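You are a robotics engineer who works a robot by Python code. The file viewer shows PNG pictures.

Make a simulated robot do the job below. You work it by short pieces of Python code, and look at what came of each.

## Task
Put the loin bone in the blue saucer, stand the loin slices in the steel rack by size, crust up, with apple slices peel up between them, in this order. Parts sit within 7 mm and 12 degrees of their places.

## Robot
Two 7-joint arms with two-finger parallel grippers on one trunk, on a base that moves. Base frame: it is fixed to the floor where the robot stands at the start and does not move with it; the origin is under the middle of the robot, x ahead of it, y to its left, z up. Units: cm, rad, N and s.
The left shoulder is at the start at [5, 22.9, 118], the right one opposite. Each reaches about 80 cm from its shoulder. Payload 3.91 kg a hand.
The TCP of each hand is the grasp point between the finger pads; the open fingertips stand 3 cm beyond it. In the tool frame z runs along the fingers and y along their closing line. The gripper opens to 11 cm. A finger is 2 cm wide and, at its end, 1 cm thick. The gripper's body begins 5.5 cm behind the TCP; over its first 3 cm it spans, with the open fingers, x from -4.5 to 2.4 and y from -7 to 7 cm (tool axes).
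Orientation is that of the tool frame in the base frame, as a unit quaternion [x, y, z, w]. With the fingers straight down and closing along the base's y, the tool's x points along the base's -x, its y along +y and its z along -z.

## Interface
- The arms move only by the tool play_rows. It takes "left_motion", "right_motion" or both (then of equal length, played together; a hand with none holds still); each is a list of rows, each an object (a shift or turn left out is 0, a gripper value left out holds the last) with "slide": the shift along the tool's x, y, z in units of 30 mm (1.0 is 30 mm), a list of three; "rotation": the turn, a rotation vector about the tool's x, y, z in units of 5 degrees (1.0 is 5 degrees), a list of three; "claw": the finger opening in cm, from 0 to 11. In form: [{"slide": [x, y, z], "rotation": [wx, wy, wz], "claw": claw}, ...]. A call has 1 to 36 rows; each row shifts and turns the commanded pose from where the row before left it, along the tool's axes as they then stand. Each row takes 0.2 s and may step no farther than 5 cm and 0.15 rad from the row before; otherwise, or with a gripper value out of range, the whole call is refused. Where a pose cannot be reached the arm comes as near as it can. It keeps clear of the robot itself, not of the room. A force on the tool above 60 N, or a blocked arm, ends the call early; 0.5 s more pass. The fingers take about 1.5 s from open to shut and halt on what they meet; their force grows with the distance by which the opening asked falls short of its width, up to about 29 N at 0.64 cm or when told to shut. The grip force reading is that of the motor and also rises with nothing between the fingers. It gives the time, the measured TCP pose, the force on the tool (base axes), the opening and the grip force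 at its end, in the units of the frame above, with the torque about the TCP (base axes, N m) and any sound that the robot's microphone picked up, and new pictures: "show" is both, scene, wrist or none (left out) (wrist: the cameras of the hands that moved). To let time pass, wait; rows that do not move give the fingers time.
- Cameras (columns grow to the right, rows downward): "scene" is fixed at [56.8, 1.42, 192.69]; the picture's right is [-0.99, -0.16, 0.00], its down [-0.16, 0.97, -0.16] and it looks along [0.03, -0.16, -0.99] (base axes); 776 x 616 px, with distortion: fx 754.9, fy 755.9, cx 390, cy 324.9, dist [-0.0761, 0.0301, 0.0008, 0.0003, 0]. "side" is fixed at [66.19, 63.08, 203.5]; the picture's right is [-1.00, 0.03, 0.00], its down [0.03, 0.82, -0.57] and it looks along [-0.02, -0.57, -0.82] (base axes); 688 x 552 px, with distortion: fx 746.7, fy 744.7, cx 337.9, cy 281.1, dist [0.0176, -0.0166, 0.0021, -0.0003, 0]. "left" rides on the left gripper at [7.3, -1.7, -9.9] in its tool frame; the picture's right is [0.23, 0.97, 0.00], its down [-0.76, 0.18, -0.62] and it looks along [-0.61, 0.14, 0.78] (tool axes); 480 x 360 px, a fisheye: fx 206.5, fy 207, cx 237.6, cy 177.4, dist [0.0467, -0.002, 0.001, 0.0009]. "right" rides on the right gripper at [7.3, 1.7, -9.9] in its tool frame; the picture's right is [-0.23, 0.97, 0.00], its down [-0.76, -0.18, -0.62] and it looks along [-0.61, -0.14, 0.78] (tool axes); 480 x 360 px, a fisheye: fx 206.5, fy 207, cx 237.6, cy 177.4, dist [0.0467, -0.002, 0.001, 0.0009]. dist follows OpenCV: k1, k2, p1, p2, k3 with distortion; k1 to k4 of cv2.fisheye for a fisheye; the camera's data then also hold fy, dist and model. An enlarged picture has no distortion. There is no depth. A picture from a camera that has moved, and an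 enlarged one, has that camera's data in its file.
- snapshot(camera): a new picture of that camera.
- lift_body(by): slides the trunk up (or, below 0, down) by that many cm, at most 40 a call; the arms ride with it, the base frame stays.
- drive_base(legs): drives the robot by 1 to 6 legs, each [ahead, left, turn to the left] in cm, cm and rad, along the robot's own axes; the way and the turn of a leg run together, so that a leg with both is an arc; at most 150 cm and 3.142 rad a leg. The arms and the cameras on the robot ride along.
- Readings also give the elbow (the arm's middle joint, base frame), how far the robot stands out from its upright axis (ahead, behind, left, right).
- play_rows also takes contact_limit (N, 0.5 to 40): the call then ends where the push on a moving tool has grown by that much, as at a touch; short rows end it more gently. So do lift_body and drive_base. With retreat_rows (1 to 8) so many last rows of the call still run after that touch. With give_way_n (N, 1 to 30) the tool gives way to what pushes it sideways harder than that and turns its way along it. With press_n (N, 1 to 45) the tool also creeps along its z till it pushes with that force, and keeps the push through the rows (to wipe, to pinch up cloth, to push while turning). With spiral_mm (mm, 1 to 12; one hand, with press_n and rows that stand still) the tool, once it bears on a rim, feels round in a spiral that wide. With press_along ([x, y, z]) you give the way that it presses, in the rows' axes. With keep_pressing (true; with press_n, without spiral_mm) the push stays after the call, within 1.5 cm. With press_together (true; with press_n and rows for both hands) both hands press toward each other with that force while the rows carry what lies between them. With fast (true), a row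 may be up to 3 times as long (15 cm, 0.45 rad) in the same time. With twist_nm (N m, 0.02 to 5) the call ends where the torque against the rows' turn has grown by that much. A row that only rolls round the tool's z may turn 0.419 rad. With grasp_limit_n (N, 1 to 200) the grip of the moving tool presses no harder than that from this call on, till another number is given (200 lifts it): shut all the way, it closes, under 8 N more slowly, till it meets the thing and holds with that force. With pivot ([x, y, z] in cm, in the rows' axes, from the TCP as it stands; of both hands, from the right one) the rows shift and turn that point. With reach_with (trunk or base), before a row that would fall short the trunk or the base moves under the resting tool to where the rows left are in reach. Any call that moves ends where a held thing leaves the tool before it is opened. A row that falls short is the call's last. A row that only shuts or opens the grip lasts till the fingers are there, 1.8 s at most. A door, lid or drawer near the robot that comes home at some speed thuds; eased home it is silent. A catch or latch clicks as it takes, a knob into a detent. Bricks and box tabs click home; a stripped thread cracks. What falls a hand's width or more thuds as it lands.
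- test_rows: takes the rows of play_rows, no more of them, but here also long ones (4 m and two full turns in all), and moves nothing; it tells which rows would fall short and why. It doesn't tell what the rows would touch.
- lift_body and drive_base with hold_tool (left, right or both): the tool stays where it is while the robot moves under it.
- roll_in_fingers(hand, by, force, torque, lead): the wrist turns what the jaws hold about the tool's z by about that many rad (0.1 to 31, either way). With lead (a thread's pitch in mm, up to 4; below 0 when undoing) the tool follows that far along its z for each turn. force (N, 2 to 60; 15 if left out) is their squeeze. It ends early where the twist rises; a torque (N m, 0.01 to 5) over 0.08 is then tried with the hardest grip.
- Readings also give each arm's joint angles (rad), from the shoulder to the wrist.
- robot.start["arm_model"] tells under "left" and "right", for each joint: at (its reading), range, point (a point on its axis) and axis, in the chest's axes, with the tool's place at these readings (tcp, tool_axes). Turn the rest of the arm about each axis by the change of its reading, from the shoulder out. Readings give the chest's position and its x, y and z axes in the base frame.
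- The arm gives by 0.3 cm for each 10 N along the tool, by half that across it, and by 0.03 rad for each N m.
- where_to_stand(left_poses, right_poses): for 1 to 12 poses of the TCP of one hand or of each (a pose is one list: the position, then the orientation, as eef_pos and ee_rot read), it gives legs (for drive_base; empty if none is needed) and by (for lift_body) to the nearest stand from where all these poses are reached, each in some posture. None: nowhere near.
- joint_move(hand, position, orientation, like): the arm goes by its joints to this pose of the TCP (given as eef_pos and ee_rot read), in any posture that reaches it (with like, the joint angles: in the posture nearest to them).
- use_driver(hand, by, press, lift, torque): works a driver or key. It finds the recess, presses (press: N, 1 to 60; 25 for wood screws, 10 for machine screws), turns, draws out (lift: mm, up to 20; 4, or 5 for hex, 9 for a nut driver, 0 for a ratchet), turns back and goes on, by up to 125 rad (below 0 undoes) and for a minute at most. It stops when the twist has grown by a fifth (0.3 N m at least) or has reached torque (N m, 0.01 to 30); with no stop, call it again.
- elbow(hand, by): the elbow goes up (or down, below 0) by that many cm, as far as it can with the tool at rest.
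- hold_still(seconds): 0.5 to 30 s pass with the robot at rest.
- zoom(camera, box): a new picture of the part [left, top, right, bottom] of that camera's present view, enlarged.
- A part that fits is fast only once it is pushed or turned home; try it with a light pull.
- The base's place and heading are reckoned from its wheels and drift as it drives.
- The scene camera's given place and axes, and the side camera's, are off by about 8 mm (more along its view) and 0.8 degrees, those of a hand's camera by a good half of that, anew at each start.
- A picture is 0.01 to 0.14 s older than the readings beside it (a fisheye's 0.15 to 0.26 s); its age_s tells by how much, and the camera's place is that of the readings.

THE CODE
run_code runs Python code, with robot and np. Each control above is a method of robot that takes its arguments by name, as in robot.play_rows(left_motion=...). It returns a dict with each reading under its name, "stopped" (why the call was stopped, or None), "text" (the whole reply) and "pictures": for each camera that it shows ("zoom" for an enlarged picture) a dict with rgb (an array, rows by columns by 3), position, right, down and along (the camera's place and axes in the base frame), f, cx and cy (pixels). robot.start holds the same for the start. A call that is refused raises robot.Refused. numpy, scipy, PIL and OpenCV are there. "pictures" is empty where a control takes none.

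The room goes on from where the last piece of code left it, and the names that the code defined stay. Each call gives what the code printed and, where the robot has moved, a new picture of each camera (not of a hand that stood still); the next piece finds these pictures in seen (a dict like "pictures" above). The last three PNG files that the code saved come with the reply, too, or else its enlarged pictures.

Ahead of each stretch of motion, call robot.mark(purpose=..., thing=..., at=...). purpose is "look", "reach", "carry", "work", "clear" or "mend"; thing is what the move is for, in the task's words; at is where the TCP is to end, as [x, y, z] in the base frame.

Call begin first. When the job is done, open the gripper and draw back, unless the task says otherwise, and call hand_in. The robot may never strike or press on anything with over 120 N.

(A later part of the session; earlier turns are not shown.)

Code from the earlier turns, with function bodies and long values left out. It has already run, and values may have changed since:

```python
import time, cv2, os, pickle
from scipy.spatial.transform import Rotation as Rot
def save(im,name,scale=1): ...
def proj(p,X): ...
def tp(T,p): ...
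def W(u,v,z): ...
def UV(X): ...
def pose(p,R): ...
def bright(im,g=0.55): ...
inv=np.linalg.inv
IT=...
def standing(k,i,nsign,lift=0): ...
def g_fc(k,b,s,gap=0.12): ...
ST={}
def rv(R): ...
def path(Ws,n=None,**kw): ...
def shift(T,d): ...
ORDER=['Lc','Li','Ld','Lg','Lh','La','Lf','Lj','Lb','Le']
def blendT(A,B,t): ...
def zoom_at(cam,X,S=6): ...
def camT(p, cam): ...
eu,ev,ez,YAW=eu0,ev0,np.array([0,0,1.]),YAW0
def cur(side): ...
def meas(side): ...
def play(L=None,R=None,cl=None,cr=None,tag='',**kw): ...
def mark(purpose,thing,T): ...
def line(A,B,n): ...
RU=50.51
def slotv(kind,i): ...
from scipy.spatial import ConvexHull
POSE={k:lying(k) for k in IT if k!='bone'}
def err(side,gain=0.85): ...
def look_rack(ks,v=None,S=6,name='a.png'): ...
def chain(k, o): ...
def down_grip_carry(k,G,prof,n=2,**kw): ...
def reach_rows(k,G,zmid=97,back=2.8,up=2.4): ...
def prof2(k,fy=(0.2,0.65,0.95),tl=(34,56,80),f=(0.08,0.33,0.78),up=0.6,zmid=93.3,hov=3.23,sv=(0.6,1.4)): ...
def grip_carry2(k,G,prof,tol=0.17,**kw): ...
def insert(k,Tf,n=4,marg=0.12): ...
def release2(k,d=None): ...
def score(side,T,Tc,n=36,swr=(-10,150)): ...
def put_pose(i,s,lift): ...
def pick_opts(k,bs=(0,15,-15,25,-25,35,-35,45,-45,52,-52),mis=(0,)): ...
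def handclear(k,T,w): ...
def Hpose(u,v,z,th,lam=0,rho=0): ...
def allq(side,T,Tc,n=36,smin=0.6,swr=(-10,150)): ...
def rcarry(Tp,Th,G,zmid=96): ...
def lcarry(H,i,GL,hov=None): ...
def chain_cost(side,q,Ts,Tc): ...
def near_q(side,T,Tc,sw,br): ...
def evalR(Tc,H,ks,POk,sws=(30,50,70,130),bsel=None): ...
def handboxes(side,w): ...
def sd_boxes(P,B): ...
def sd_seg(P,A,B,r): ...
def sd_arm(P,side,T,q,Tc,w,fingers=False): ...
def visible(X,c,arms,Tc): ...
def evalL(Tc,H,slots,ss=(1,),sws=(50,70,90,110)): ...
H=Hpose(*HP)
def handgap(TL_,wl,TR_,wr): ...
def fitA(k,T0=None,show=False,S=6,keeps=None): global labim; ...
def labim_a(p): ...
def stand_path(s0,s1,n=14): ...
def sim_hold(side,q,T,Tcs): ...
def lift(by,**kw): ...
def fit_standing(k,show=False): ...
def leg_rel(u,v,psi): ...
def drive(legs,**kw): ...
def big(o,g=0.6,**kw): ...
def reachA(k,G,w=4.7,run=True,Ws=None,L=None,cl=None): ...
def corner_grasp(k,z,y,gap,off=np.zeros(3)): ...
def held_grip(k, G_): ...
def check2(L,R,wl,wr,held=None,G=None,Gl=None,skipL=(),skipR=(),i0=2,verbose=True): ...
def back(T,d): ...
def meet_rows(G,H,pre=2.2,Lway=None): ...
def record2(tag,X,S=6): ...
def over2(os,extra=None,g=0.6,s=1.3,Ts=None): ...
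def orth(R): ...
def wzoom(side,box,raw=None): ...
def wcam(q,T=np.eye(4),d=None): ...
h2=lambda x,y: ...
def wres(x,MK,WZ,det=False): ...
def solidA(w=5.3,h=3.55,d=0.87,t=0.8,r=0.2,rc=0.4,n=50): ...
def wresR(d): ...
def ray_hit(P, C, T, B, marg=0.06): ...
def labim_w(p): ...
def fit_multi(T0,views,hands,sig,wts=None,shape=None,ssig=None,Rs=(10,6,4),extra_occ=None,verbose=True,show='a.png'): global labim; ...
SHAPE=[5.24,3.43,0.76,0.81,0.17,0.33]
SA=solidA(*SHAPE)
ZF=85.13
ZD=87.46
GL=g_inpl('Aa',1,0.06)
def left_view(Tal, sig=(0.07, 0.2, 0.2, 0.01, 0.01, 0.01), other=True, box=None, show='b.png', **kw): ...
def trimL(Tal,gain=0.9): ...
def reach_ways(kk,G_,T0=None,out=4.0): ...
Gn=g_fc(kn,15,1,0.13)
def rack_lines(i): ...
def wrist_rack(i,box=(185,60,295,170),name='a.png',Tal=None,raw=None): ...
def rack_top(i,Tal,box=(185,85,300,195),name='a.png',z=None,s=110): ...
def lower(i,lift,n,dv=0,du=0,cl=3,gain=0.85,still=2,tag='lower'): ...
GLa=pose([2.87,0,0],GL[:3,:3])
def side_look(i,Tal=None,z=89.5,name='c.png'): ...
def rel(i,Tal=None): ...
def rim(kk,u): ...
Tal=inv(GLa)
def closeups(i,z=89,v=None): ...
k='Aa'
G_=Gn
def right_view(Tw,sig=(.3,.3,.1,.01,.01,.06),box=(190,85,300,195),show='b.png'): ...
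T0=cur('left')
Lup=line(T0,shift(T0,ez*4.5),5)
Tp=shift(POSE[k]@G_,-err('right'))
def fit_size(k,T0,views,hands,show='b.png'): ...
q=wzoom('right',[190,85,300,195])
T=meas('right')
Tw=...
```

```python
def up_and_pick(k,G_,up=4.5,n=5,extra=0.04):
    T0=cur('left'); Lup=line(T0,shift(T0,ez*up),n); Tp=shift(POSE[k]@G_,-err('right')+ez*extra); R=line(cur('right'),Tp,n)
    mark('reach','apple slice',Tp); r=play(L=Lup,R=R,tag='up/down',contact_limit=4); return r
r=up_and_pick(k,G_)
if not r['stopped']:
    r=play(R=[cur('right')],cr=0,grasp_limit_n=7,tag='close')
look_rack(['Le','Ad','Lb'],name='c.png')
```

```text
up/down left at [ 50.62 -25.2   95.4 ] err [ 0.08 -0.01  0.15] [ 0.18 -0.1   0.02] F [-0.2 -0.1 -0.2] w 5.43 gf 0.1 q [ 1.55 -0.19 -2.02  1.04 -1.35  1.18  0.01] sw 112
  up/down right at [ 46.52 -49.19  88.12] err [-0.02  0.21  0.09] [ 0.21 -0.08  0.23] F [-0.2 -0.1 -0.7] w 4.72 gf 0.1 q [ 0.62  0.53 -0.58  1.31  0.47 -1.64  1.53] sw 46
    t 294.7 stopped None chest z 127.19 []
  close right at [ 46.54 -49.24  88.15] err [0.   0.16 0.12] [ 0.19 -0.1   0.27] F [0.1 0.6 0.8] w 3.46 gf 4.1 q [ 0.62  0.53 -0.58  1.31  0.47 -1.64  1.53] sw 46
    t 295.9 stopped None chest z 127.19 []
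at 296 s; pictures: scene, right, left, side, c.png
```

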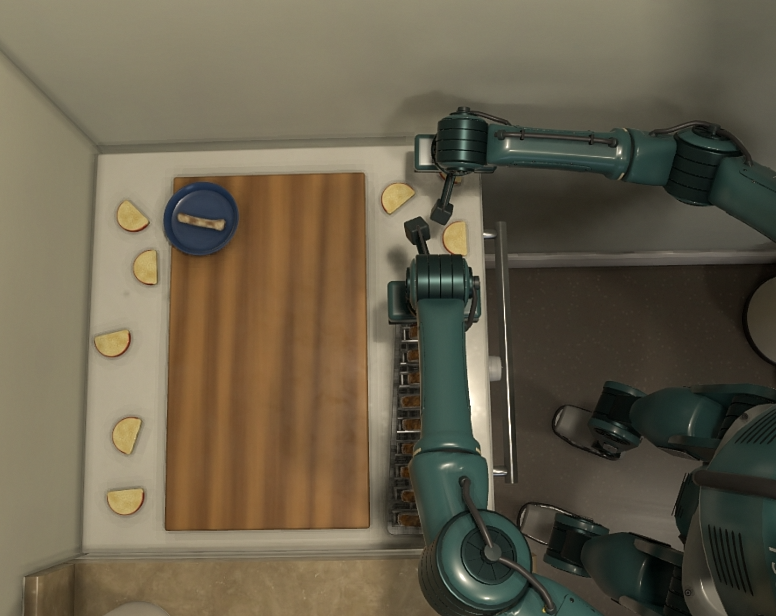

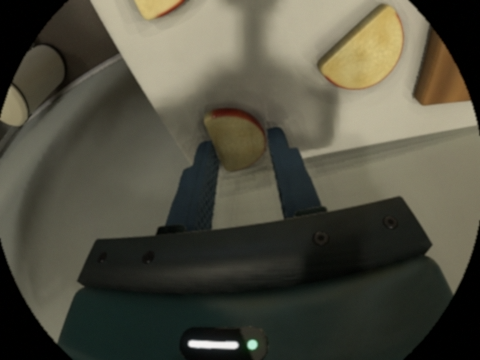

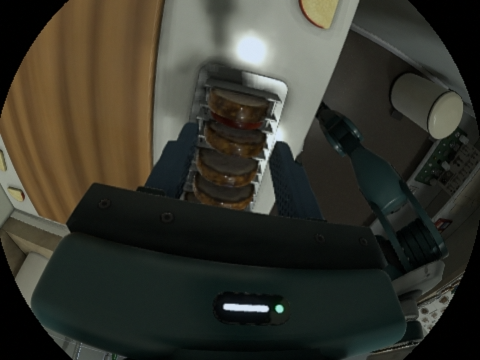

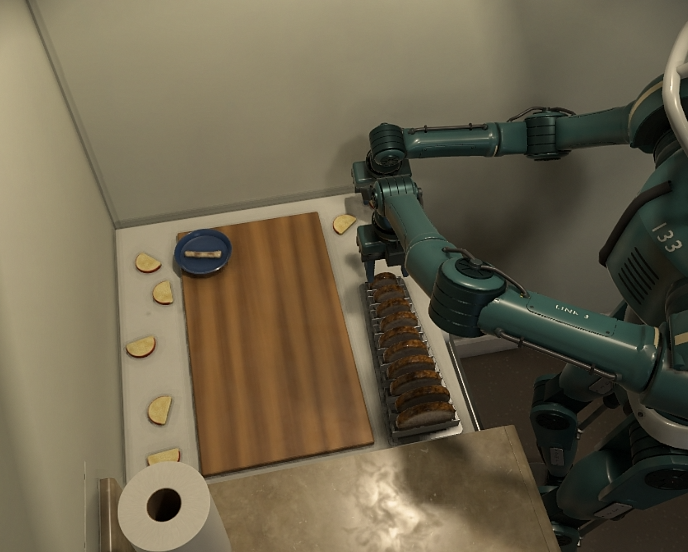

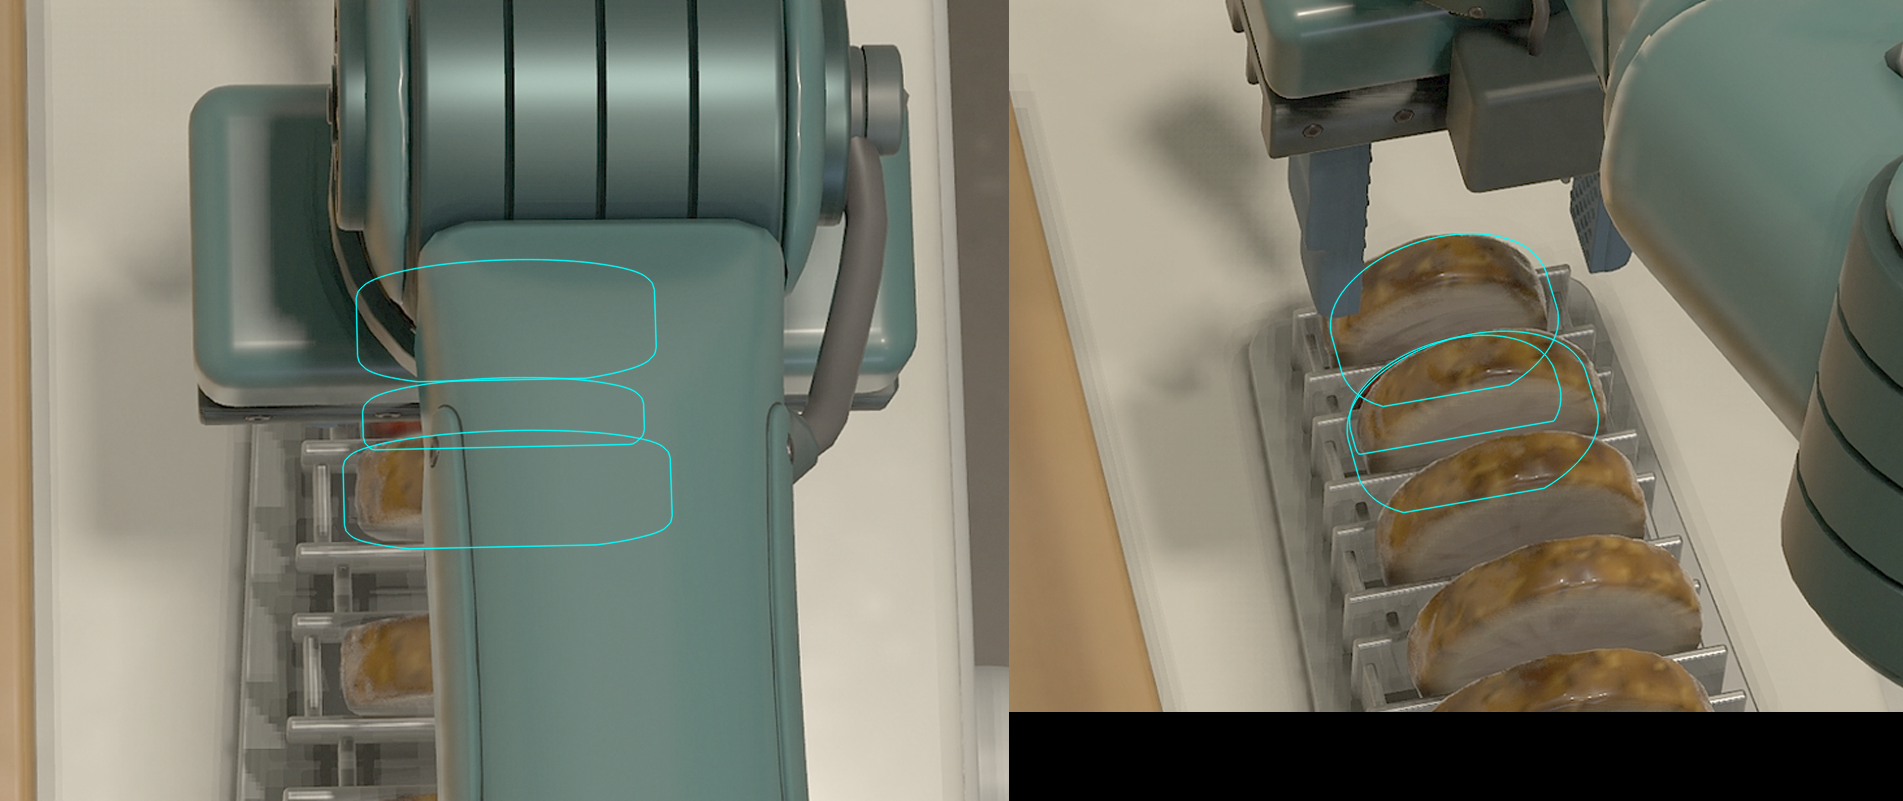

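```python
def in_right(k,G_,show='b.png'):
    q=wzoom('right',[190,95,300,195]); Tar=fit_multi(inv(held_grip(k,G_)),[wcam(q)],[('right',np.eye(4),ST['right_width'])],(.08,.3,.12,.02,.02,.03),Rs=(16,8,4),show=show); return Tar
Tar=in_right(k,G_); GRa=inv(Tar); print((GRa@inv(held_grip(k,G_))).round(2))
def plan_meet(GRa,H,pre=3.2,Lway=None,delay=0):
    L,R=meet_rows(GRa,H,pre=pre,Lway=Lway)
    R=[cur('right')]*delay+R; n=max(len(L),len(R)); L=L+[L[-1]]*(n-len(L)+2)
    return L,R
L,R=plan_meet(GRa,H); ok=check2(L,R,[5.5]*3+[6.4]*(len(L)-3),3.45,held=k,G=GRa); print(ok)
```

```text
shift [-0.01 -0.01 -0.03] turn [-1.8  0.1  0.4] n [90] inl 0.98 
[[ 1.    0.01 -0.    0.01]
 [-0.01  1.   -0.03  0.01]
 [ 0.    0.03  1.    0.04]
 [ 0.    0.    0.    1.  ]]
   left n 19 step [1.83 0.11] err 0.0 lim j2 0.23 room 18.2 dq 0.16 sw 85 [ 1.37  0.26 -1.52  0.94 -0.87  1.5  -1.48] [('Lb', 3.53, 2), ('Lj', 3.65, 2), ('Le', 4.22, 2)]
   right n 14 step [3.47 0.11] err 0.0 lim j6 0.25 room 4.2 dq 0.11 sw 30 [ 0.49  0.31 -0.58  2.02  0.62 -1.49  1.55] [('held/room', 3.04, 2), ('room', 3.19, 2), ('Ab', 3.99, 2)]
   hands [5.  4.  2.4 1.7 1.7 1.7 1.7 1.7] min 1.7 arms 4.7 every row is in reach
True
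at 296 s; pictures: scene, side, b.png
```

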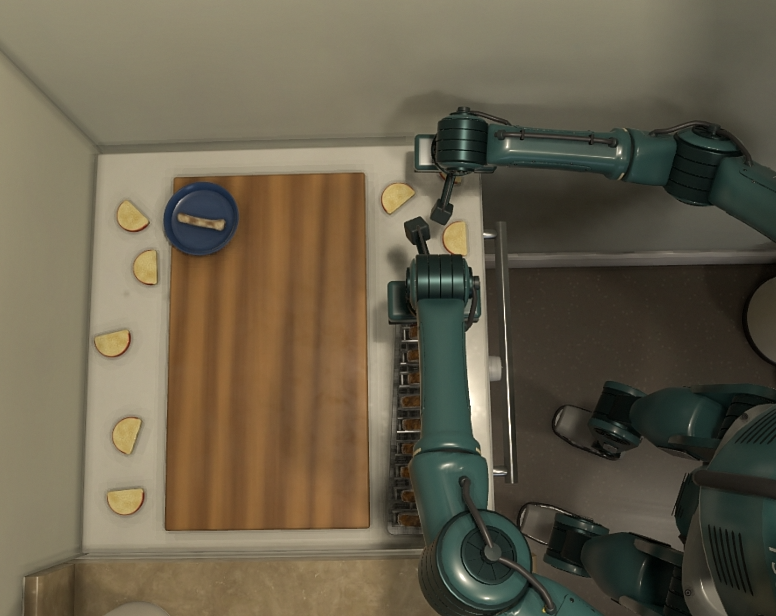

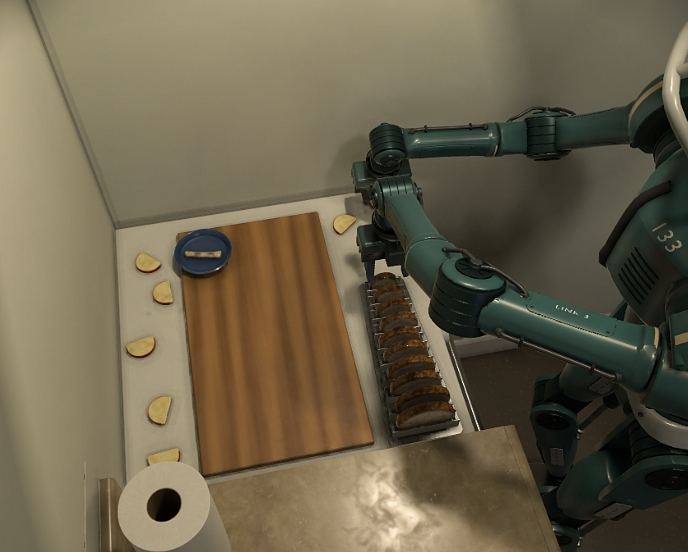

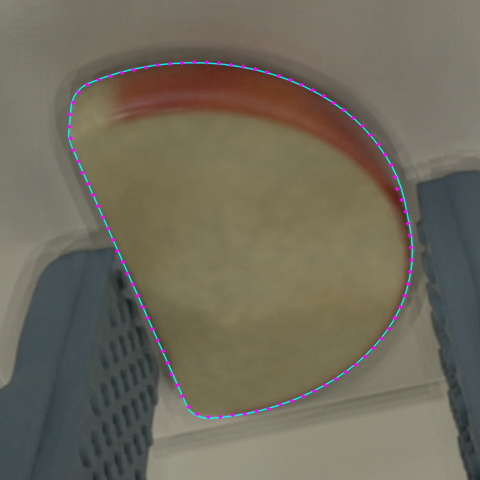

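```python
GRa=held_grip(k,G_); print('final gap',handgap(H@GL,6.4,H@GRa,3.45),handgap(H@GL,5.1,H@GRa,4.7))
L,R=plan_meet(GRa,H)
def do_meet(L,R,k,GRa):
    mark('carry','apple slice',R[-1]); r=play(L=L,R=R,cl=[None]*3+[6.4],tag='meet'); return r
def fit_meet(k,GRa,show='a.png',shape=None):
    Tr=meas('right'); Tl=meas('left'); T0=Tr@inv(GRa)
    qr=wzoom('right',[190,95,300,195]); Tar=fit_multi(inv(GRa),[wcam(qr)],[('right',np.eye(4),ST['right_width']),('left',inv(Tr)@Tl,ST['left_width'])],(.08,.3,.12,.03,.02,.03),Rs=(16,8,4),show='b.png')
    T0=Tr@Tar; ql=wzoom('left',[180,65,300,185]); c=T0[:3,3]
    views=[wcam(qr,Tr),wcam(ql,Tl),camT(zoom_at('scene',c,6),'scene'),camT(zoom_at('side',c,6),'side')]
    return Tar,ql,views
r=do_meet(L,R,k,GRa)
Tar,ql,views=fit_meet(k,GRa)
Tal0=inv(meas('left'))@meas('right')@Tar
Tal=fit_multi(Tal0,[wcam(ql)],[('left',np.eye(4),ST['left_width']),('right',inv(meas('left'))@meas('right'),ST['right_width'])],(.1,.2,.15,.01,.01,.01),Rs=(16,8,4),show='a.png')
print(Tal0[:3,3].round(2),Tal[:3,3].round(2),np.degrees(rv((Tal@GL)[:3,:3])).round(1))
```

```text
final gap 1.678518618155379 1.0285186181553785
  meet left at [ 57.05 -16.99 104.53] err [-0.05 -0.17  0.01] [ 0.43 -0.23 -0.2 ] F [-0.5  0.4  1.5] w 6.33 gf 0.0 q [ 1.36  0.24 -1.5   0.92 -0.89  1.51 -1.47] sw 84
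  meet right at [ 51.99 -19.64 103.54] err [-0.13  0.18  0.24] [0.25 0.1  0.24] F [ 0.9  1.2 -0.5] w 3.38 gf 6.4 q [ 0.49  0.31 -0.6   2.04  0.59 -1.49  1.57] sw 30
    t 299.7 stopped None chest z 127.21 []
  shift [-0.02 -0.09 -0.12] turn [-1.6  0.1  0.5] n [75] inl 0.96 
  shift [0.17 0.12 0.13] turn [ 0.9 -0.3  0.1] n [48] inl 0.88 
[-0.03  0.27  5.95] [0.1  0.4  5.78] [0.8 0.3 0.4]
at 300 s; pictures: scene, right, left, side, b.png, a.png
```

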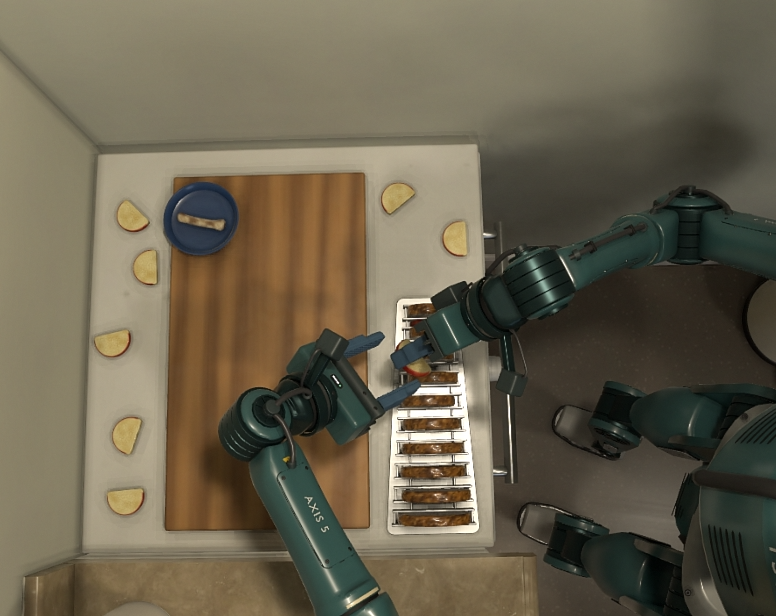

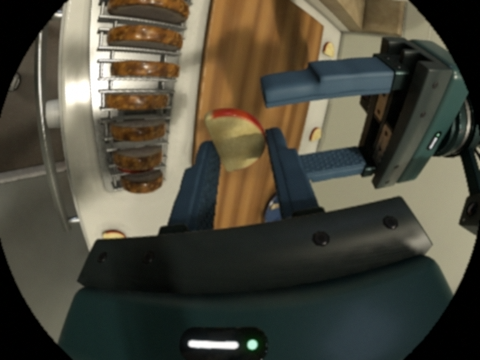

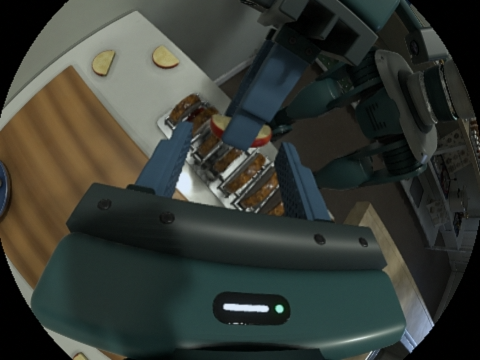

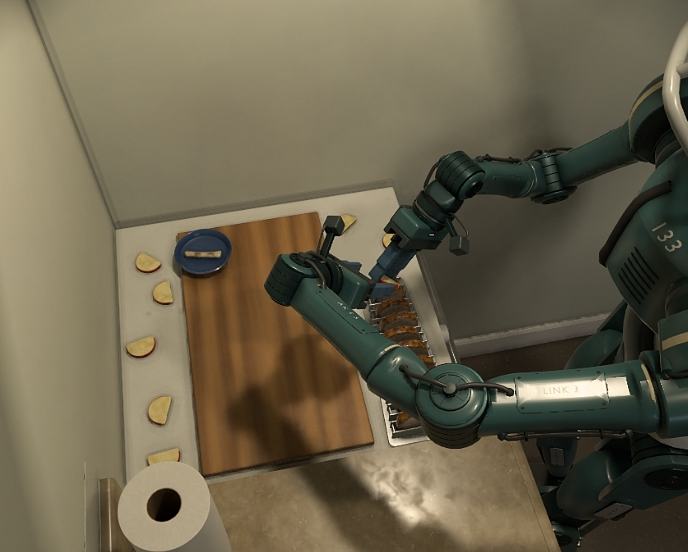

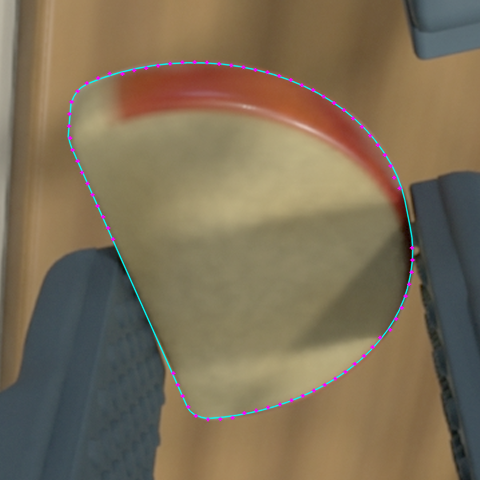

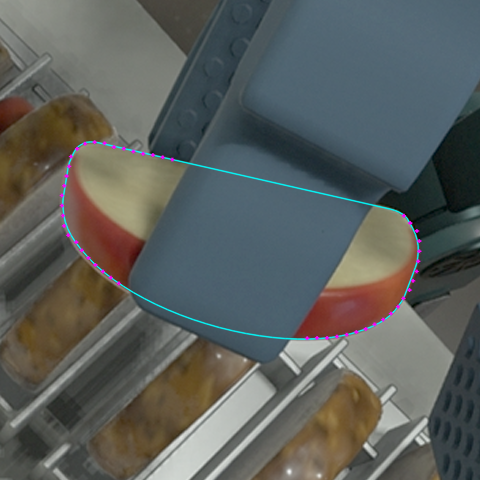

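```python
GT=inv(GL).copy(); GT[:3,3]=[0.02,0,2.85]    # wanted apple pose in the left tool frame
def approach(Tal,n=5,bias=(0,0,0),rot=0.7):
    Tm=meas('left'); Tw=Tm@Tal; D=Tal@inv(GT); D=pose([0,0,0],Rot.from_rotvec(rv(D[:3,:3])*rot).as_matrix()); 
    D[:3,3]=Tal[:3,3]-D[:3,:3]@(GT[:3,3]+np.array(bias)); Tg=cur('left')@D
    Ts=line(cur('left'),Tg,n); Ts[0]=shift(Ts[0],Tg[:3,:3]@np.r_[D[:2,3]*0.4,0]); Ts[1]=shift(Ts[1],Tg[:3,:3]@np.r_[D[:2,3]*0.4,0]); Ts[2]=shift(Ts[2],Tg[:3,:3]@np.r_[D[:2,3]*0.3,0])
    mark('reach','apple slice',Tg); r=play(L=Ts+[Tg]*3,tag='approach',contact_limit=4)
    print('  moved (tool)',(inv(Tm)@meas('left'))[:3,3].round(2),'asked',D[:3,3].round(2))
    return left_view(inv(meas('left'))@Tw)
Tal=approach(Tal)
```

```text
approach left at [ 55.02 -17.57 102.85] err [ 0.16 -0.02  0.14] [ 0.42 -0.   -0.29] F [-0.2 -0.3  0. ] w 6.33 gf 0.0 q [ 1.32  0.26 -1.51  1.   -0.91  1.44 -1.44] sw 84
    t 301.7 stopped None chest z 127.21 []
  moved (tool) [0.02 0.43 2.66] asked [0.07 0.42 2.93]
  shift [-0.05 -0.03  0.02] turn [0.2 0.2 0.2] n [46] inl 0.85 
  in left hand: off-plane 0.08 along -0.04 past -0.17 tilt [ 0.6  0.1 -0.1]
at 302 s; pictures: scene, left, side, b.png
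```

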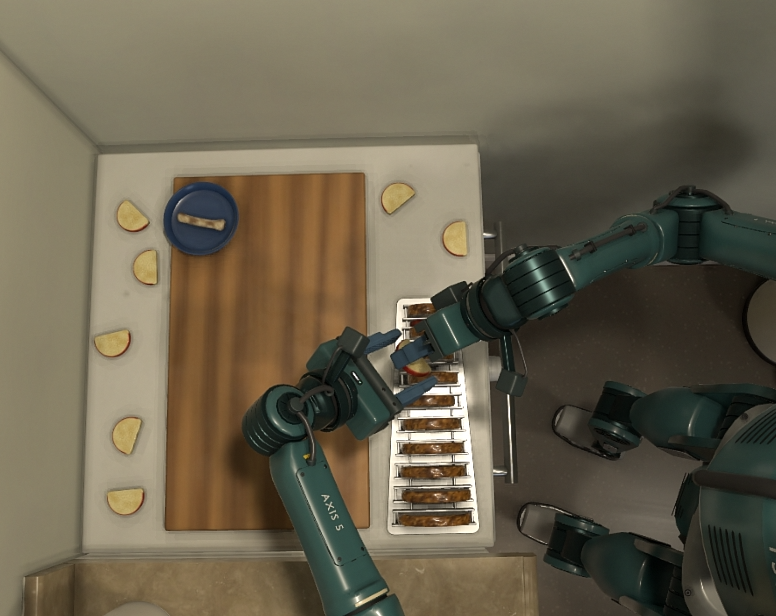

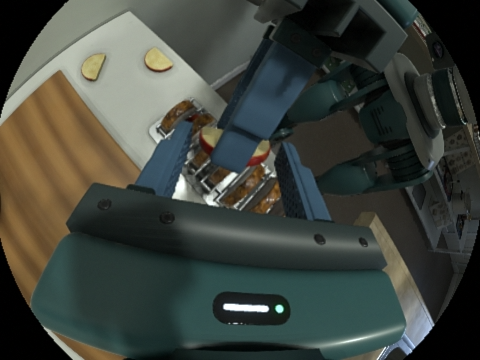

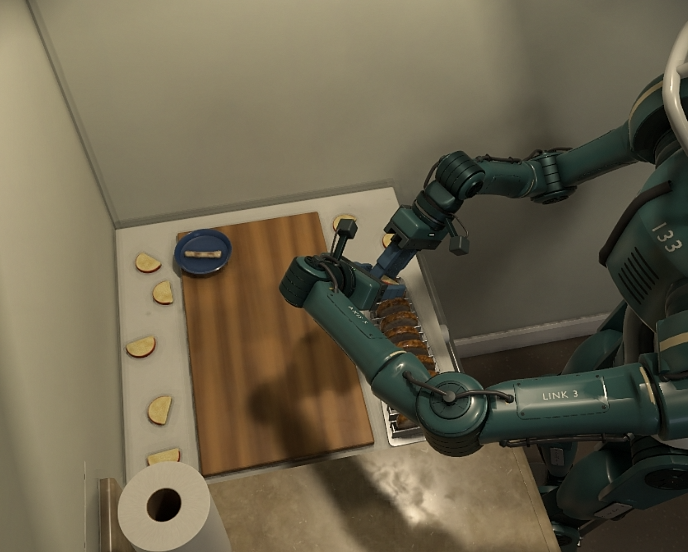

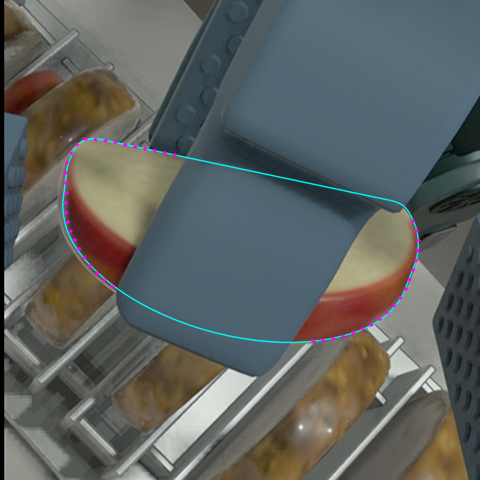

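```python
def trim_close(Tal,gain=1.0):
    T0=cur('left'); d=Tal[:3,3]-GT[:3,3]; Tw=meas('left')@Tal
    if abs(d[0])<0.07 and abs(d[2])<0.07 and abs(d[1])<0.15: rows=[T0]; cl=[0]
    else: T=shift(T0,T0[:3,:3]@d*gain); rows=[T,T]; cl=[None,0]
    r=play(L=rows+[rows[-1]]*2,cl=cl,grasp_limit_n=7,tag='close')
    return left_view(inv(meas('left'))@Tw)
Tal=trim_close(Tal)
```

```text
close left at [ 54.67 -17.76 102.74] err [ 0.03 -0.03  0.2 ] [ 0.08 -0.04 -0.02] F [ 0.3 -1.   0. ] w 5.21 gf 5.9 q [ 1.32  0.26 -1.51  1.02 -0.91  1.42 -1.44] sw 83
    t 303.4 stopped None chest z 127.21 []
  shift [0.02 0.08 0.05] turn [-0.4  0.2 -0.1] n [45] inl 0.89 
  in left hand: off-plane -0.05 along 0.02 past 0.22 tilt [0.  0.1 0.2]
at 303 s; pictures: scene, left, side, b.png
```

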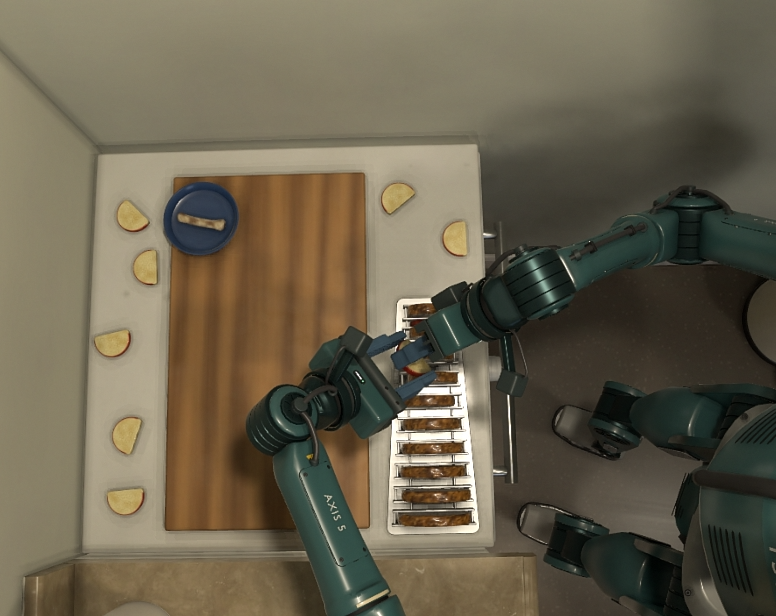

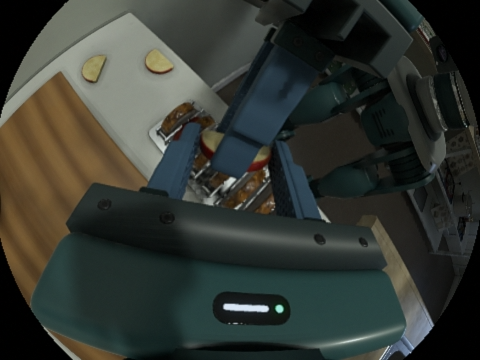

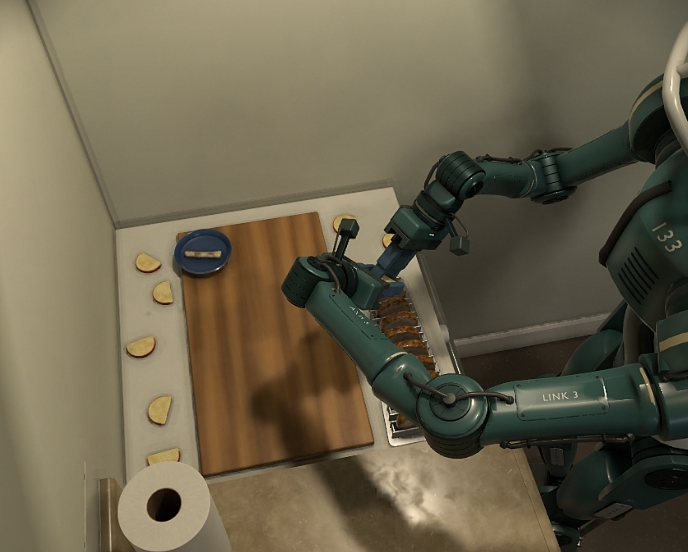

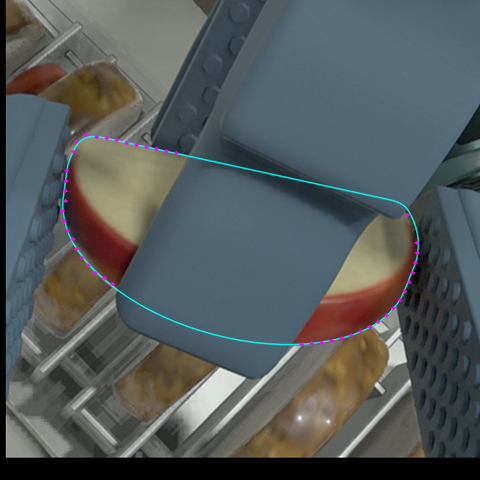

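```python
POSE['Ac']=fitA('Ac'); POSE['Ab']=fitA('Ab')
for kk in('Le','Lb','Lj'): POSE[kk]=fit_standing(kk) if False else POSE[kk]
POSE['Le']=shift(POSE['Le'],eu*0.17); POSE['Lb']=shift(POSE['Lb'],-eu*0.22)
DZL=0.12; DVL=0.12; DUL=0.05
def rims(i): return [max(rim(kk,RU+2.55),rim(kk,RU-2.55)) for kk in (ORDER[9-i],ORDER[8-i])]
def slotT(i,lift,du=0,dv=0): return shift(standing('Aa',i,-1,lift)@GLa,eu*(DUL+du)+ev*(DVL+dv)+ez*DZL)
def carry_rows(i,comp=(0.13,0.12),delay=4):
    a,b=rims(i); crest=IT[ORDER[8-i]]['h']; T0=cur('left'); Te=slotT(i,crest+1.5,*comp); Th=slotT(i,b-0.05,*comp)
    M=blendT(T0,Te,0.75); M[2,3]=max(M[2,3],Te[2,3]+2)
    return [T0]*delay+path([T0,M,Te,(Th,0.3)])
def set_GLa(Tal):
    global GLa
    T=inv(GL).copy(); T[:3,3]=[Tal[0,3],0,Tal[2,3]+0.08]; GLa=inv(T)
set_GLa(Tal); i=1; print(rims(i))
L=carry_rows(i)
for kn,b,s in (('Ab',0,-1),('Ab',0,1),('Ac',0,1)):
    Gn=g_fc(kn,b,s,0.13); R=path(reach_ways(kn,Gn)); print(kn,b,s,'gap at bottom %.1f'%handgap(slotT(i,1.9),5.2,R[-1],4.7)); print(check2(L,R,5.2,4.7,held=k,Gl=GLa))
```

```text
shift [0.02 0.04 0.  ] turn [-0.   0.   0.2] h,t scale 1.024 1.0 n [90, 28] inliers 0.78
  Ac [ 45.23 -38.17  85.1 ] 0.9
  shift [-0.   -0.    0.01] turn [-0.   0.   0.1] h,t scale 1.017 1.0 n [90, 62] inliers 0.91
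  Ab [ 54.27 -44.32  85.11] -50.7
[np.float64(4.232093441064393), np.float64(4.605011973186123)]
Ab 0 -1 gap at bottom 7.2
   left n 19 step [1.05 0.13] err 0.0 lim j2 0.32 room 20.8 dq 0.18 sw 112 [ 1.54 -0.08 -2.04  1.2  -1.42  1.12  0.07] [('held/Lj', 0.26, 16), ('Lj', 0.41, 20), ('Lb', 0.67, 20)]
   right n 21 step [2.49 0.13] err 0.0 lim j6 0.39 room 3.6 dq 0.16 sw 61 [ 1.    0.41 -0.99  0.84  0.98 -1.46 -0.77] [('Ab', 0.68, 20), ('room', 1.03, 20), ('board', 1.53, 20)]
   hands [3.  3.4 4.6 6.1 6.9 7.2 7.3 7.3] min 0.7 arms 3.1 every row is in reach
True
Ab 0 1 gap at bottom 7.2
   left n 19 step [1.05 0.13] err 0.0 lim j2 0.32 room 20.8 dq 0.18 sw 112 [ 1.54 -0.08 -2.04  1.2  -1.42  1.12  0.07] [('held/Lj', 0.26, 16), ('Lj', 0.41, 18), ('Lb', 0.67, 18)]
   right n 18 step [3.02 0.12] err 0.0 lim j6 0.20 room 3.6 dq 0.18 sw 24 [ 0.84  0.21 -0.34  0.84  0.39 -1.63  2.17] [('Ab', 0.68, 18), ('room', 1.03, 18), ('board', 1.53, 18)]
   hands [2.  4.2 5.2 6.6 7.2 7.3 7.3 7.3] min -0.1 arms 1.0 every row is in reach
False
Ac 0 1 gap at bottom 1.5
   left n 19 step [1.05 0.13] err 0.0 lim j2 0.32 room 20.8 dq 0.18 sw 112 [ 1.54 -0.08 -2.04  1.2  -1.42  1.12  0.07] [('held/Lj', 0.26, 16), ('Lj', 0.41, 18), ('Lb', 0.67, 18)]
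   right n 13 step [3.38 0.13] err 0.0 lim j6 0.16 room 7.7 dq 0.11 sw 40 [ 0.54  0.45 -0.55  1.5   0.64 -1.77  1.62] [('Ac', 0.68, 18), ('room', 1.03, 18), ('Le', 5.43, 7)]
   hands [5.8 4.5 3.2 2.3 2.  2.  2.  2. ] min 0.7 arms 2.0 every row is in reach
True
at 303 s; pictures: scene, side, 688_zoom.png, 689_zoom.png, 690_zoom.png
```

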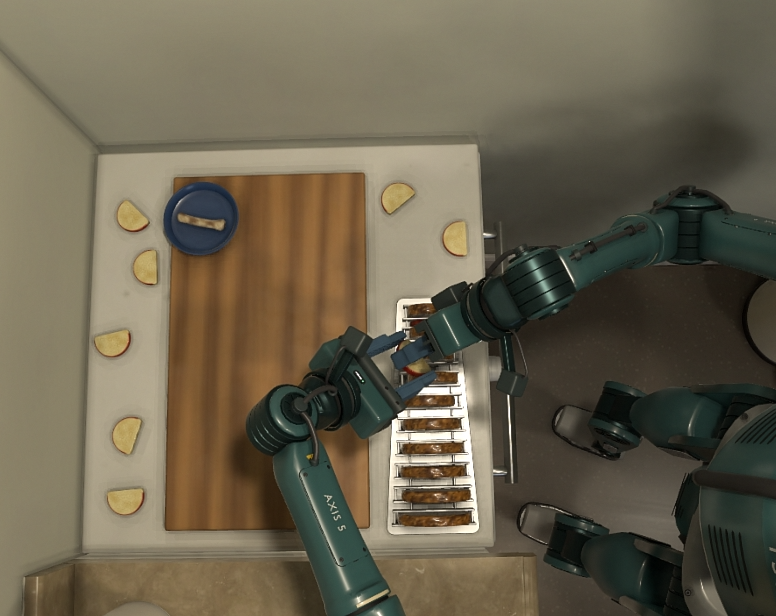

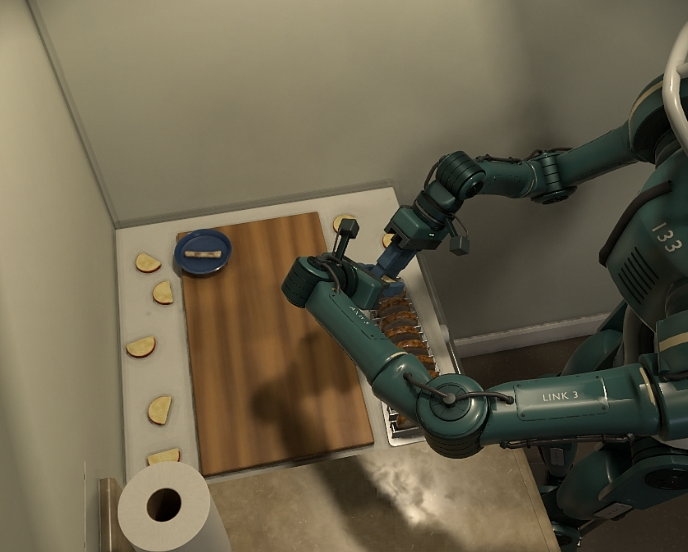

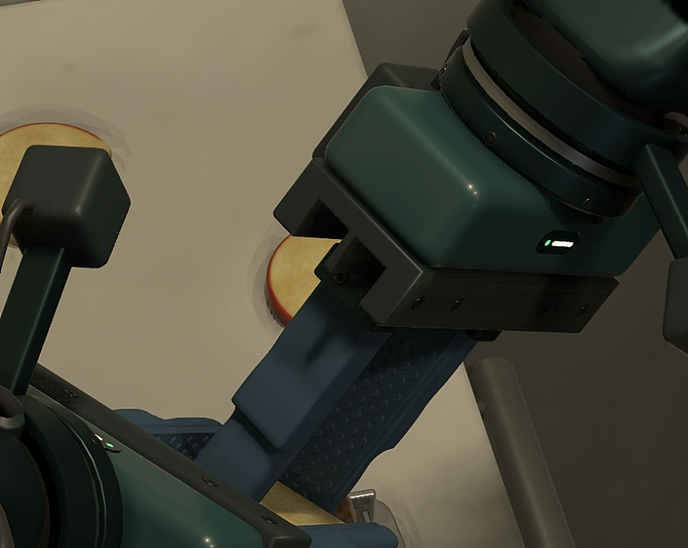

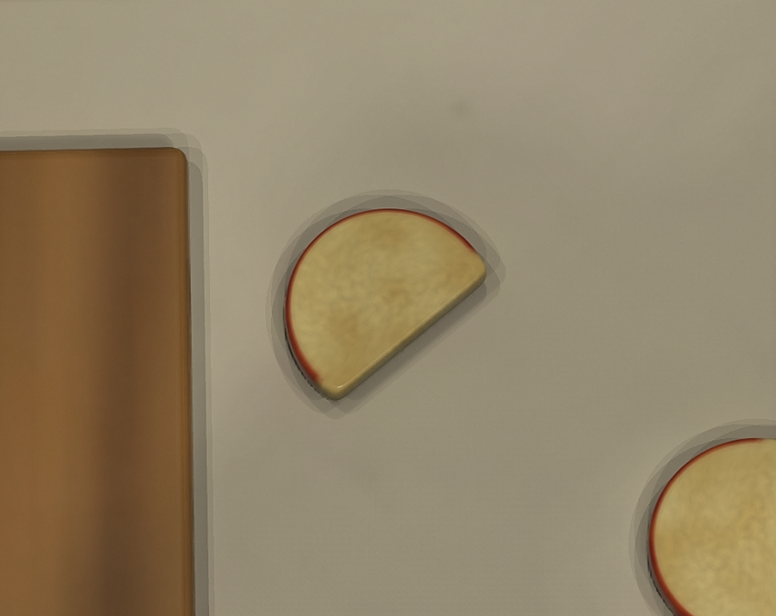

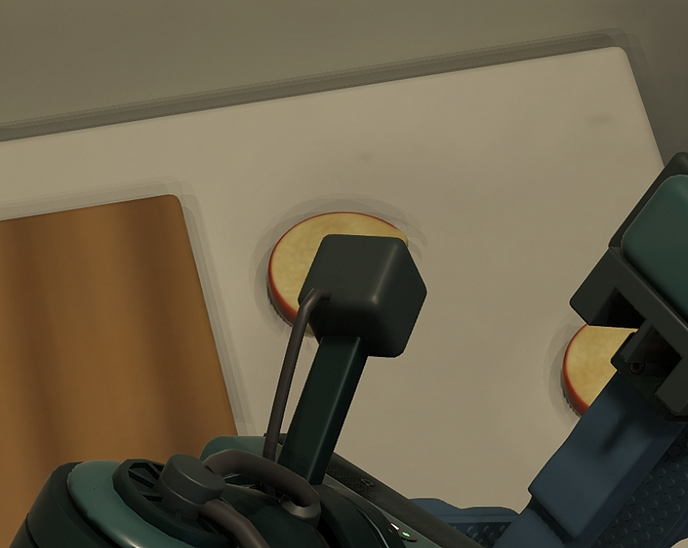

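```python
kn='Ab'; Gn=g_fc(kn,0,1,0.13)
Wr=reach_ways(kn,Gn); M2=blendT(Wr[2],Wr[3],0.45); M2[:3,3]=Wr[2][:3,3]*0.35+Wr[3][:3,3]*0.65-eu*3; Wr2=Wr[:3]+[M2,shift(Wr[4],ez*4)]+Wr[4:]
best=None
for nm,Wq in(('a',Wr),('b',Wr2)):
    for dl in(4,6,8):
        R=path(Wq); L=carry_rows(i,delay=dl); n=max(len(L),len(R)); hg=[handgap((L+[L[-1]]*n)[j],5.2,(R+[R[-1]]*n)[j],4.4) for j in range(n)]; print(nm,dl,len(L),len(R),np.round(hg,1))
```

```text
a 4 19 18 [ 0.7  1.1  2.2  2.4  2.1  3.   4.7  3.2  0.6  0.3 -0.1  2.   4.2  5.2  6.6  7.2  7.3  7.3  7.3]
a 6 21 18 [0.7 1.1 2.2 2.4 2.  2.9 5.  5.6 3.9 2.6 2.9 3.8 6.5 7.2 8.2 8.1 7.5 7.3 7.3 7.3 7.3]
a 8 23 18 [ 0.7  1.1  2.2  2.4  2.   2.9  5.1  6.5  6.1  5.5  6.   6.6  8.8  9.5 10.2 10.   9.1  8.2  7.5  7.3  7.3  7.3  7.3]
b 4 19 19 [0.7 1.1 2.3 2.5 2.9 5.3 8.  6.2 4.1 3.1 2.8 3.7 6.2 6.6 7.  7.3 7.3 7.3 7.3]
b 6 21 19 [0.7 1.1 2.3 2.5 2.8 5.4 8.5 9.4 7.4 5.8 5.5 5.8 7.7 8.3 8.6 8.1 7.5 7.3 7.3 7.3 7.3]
b 8 23 19 [ 0.7  1.1  2.3  2.5  2.8  5.4  8.6  9.9  9.4  8.7  8.6  8.6  9.8 10.6 10.6 10.   9.1  8.2  7.5  7.3  7.3  7.3  7.3]
at 303 s; pictures: none, as the robot has not moved
```

```python
def rack_top(i,Tal=None,box=(170,80,320,200),name='a.png',s=100,hw=6.0):
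    Tal=inv(GLa) if Tal is None else Tal; z=ZD+DZL
    q=wzoom('left',list(box)); T=meas('left'); p=wcam(q,T); v0=slotv('A',i)+DVL; v1,v2=-4.6,1.6; us=np.arange(-hw*s,hw*s)/s; vs=np.arange(v1*s,v2*s)/s
    Ug,Vg=np.meshgrid(RU+DUL-us,v0+vs); P=W(0,0,z)+Ug.reshape(-1,1)*eu+Vg.reshape(-1,1)*ev; uv=proj(p,P).reshape(*Ug.shape,2).astype(np.float32)
    im=cv2.remap(bright(q['rgb'],0.6),uv[...,0],uv[...,1],cv2.INTER_CUBIC); rack_top.raw=im.copy()
    for dv in(-3.974,-3.724,-2.675,-2.425,-0.775,-0.525,0.525,0.775):
        y=(dv-v1)*s
        for x in np.arange(10,im.shape[1],40): cv2.line(im,(int(x*16),int(y*16)),(int((x+10)*16),int(y*16)),(255,0,0),1,cv2.LINE_AA,4)
    for u in(-2.9,2.9): cv2.line(im,(int((u+hw)*s),int((-v1-.5)*s)),(int((u+hw)*s),int((-v1+.5)*s)),(255,0,0),1)
    A=UV(tp(T@Tal,SA[SA[:,0]<-0.3])); h=A[ConvexHull(A[:,:2]).vertices]; cv2.polylines(im,[np.round(np.c_[(RU+DUL-h[:,0]+hw)*s,(h[:,1]-v0-v1)*s]*16).astype(np.int32)],True,(0,255,0),1,cv2.LINE_AA,4)
    save(im,name); print('  rel (du,dv,lift)',rel(i,Tal).round(2),'tilt',np.degrees(UV(rv((T@Tal)[:3,:3]@standing('Aa',i,-1)[:3,:3].T))).round(1))
def rel(i,Tal=None):
    T=meas('left'); c=UV(tp(T@(inv(GLa) if Tal is None else Tal),np.array([[-IT['Aa']['d'],0,0]]))[0]); return np.array([c[0]-RU-DUL,c[1]-slotv('A',i)-DVL,c[2]-ZF-DZL])
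def hand_over_go(L,R,k):
    L=L+[L[-1]]*(max(len(R),len(L))-len(L)+2)
    if not check2(L,R,5.2,[4.4]*4+[4.7]*(len(L)-4),held=k,Gl=GLa): return None
    mark('clear','apple slice',R[3]); r=play(R=[cur('right')],cr=4.3,tag='right open')
    if ST['left_width']>4.95 and not r['stopped']:
        mark('carry','apple slice',L[-1]); return play(L=L,R=R,cr=[None]*5+[4.7],tag='carry')
r=hand_over_go(carry_rows(i,delay=5),path(Wr2),k)
if r: rack_top(i); Tal=left_view(inv(GLa),other=False); closeups(i,90)
```

```text
left n 22 step [1.05 0.13] err 0.0 lim j2 0.32 room 20.8 dq 0.18 sw 112 [ 1.54 -0.08 -2.04  1.2  -1.42  1.12  0.07] [('held/Lj', 0.26, 17), ('Lj', 0.41, 21), ('Lb', 0.67, 21)]
   right n 19 step [3.17 0.13] err 0.0 lim j6 0.19 room 3.6 dq 0.16 sw 24 [ 0.84  0.22 -0.35  0.84  0.4  -1.62  2.17] [('Ab', 0.68, 21), ('room', 1.03, 21), ('board', 1.53, 21)]
   hands [7.8 7.5 7.3 7.3 7.3 7.3 7.3 7.3] min 0.7 arms 3.9 every row is in reach
  right open right at [ 51.95 -19.63 103.52] err [-0.17  0.2   0.22] [ 0.3  -0.11  0.13] F [-0.5  0.8  0. ] w 4.29 gf 0.1 q [ 0.49  0.31 -0.6   2.04  0.58 -1.48  1.57] sw 30
    t 304.3 stopped None chest z 127.21 []
  carry left at [ 50.65 -21.94  93.56] err [-0.04 -0.03  0.14] [-0.01  0.24 -0.44] F [-0.2  0.   0.5] w 5.02 gf 5.9 q [ 1.55 -0.09 -2.06  1.19 -1.39  1.12  0.06] sw 113
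  carry right at [ 54.93 -44.8   88.91] err [0.05 0.25 0.18] [ 0.04 -0.1   0.44] F [-0.7  0.4  0.3] w 4.68 gf 0.0 q [ 0.84  0.21 -0.34  0.84  0.39 -1.63  2.16] sw 24
    t 308.8 stopped None chest z 127.17 []
  rel (du,dv,lift) [0.07 0.09 4.69] tilt [-0.   0.2 -0.4]
  shift [ 0.04 -0.09  0.01] turn [-0.2  1.3  0.6] n [78] inl 0.79 
  in left hand: off-plane -0.04 along -0.09 past 0.19 tilt [0.6 1.3 0.2]
at 309 s; pictures: scene, right, left, side, a.png, b.png, c.png
```

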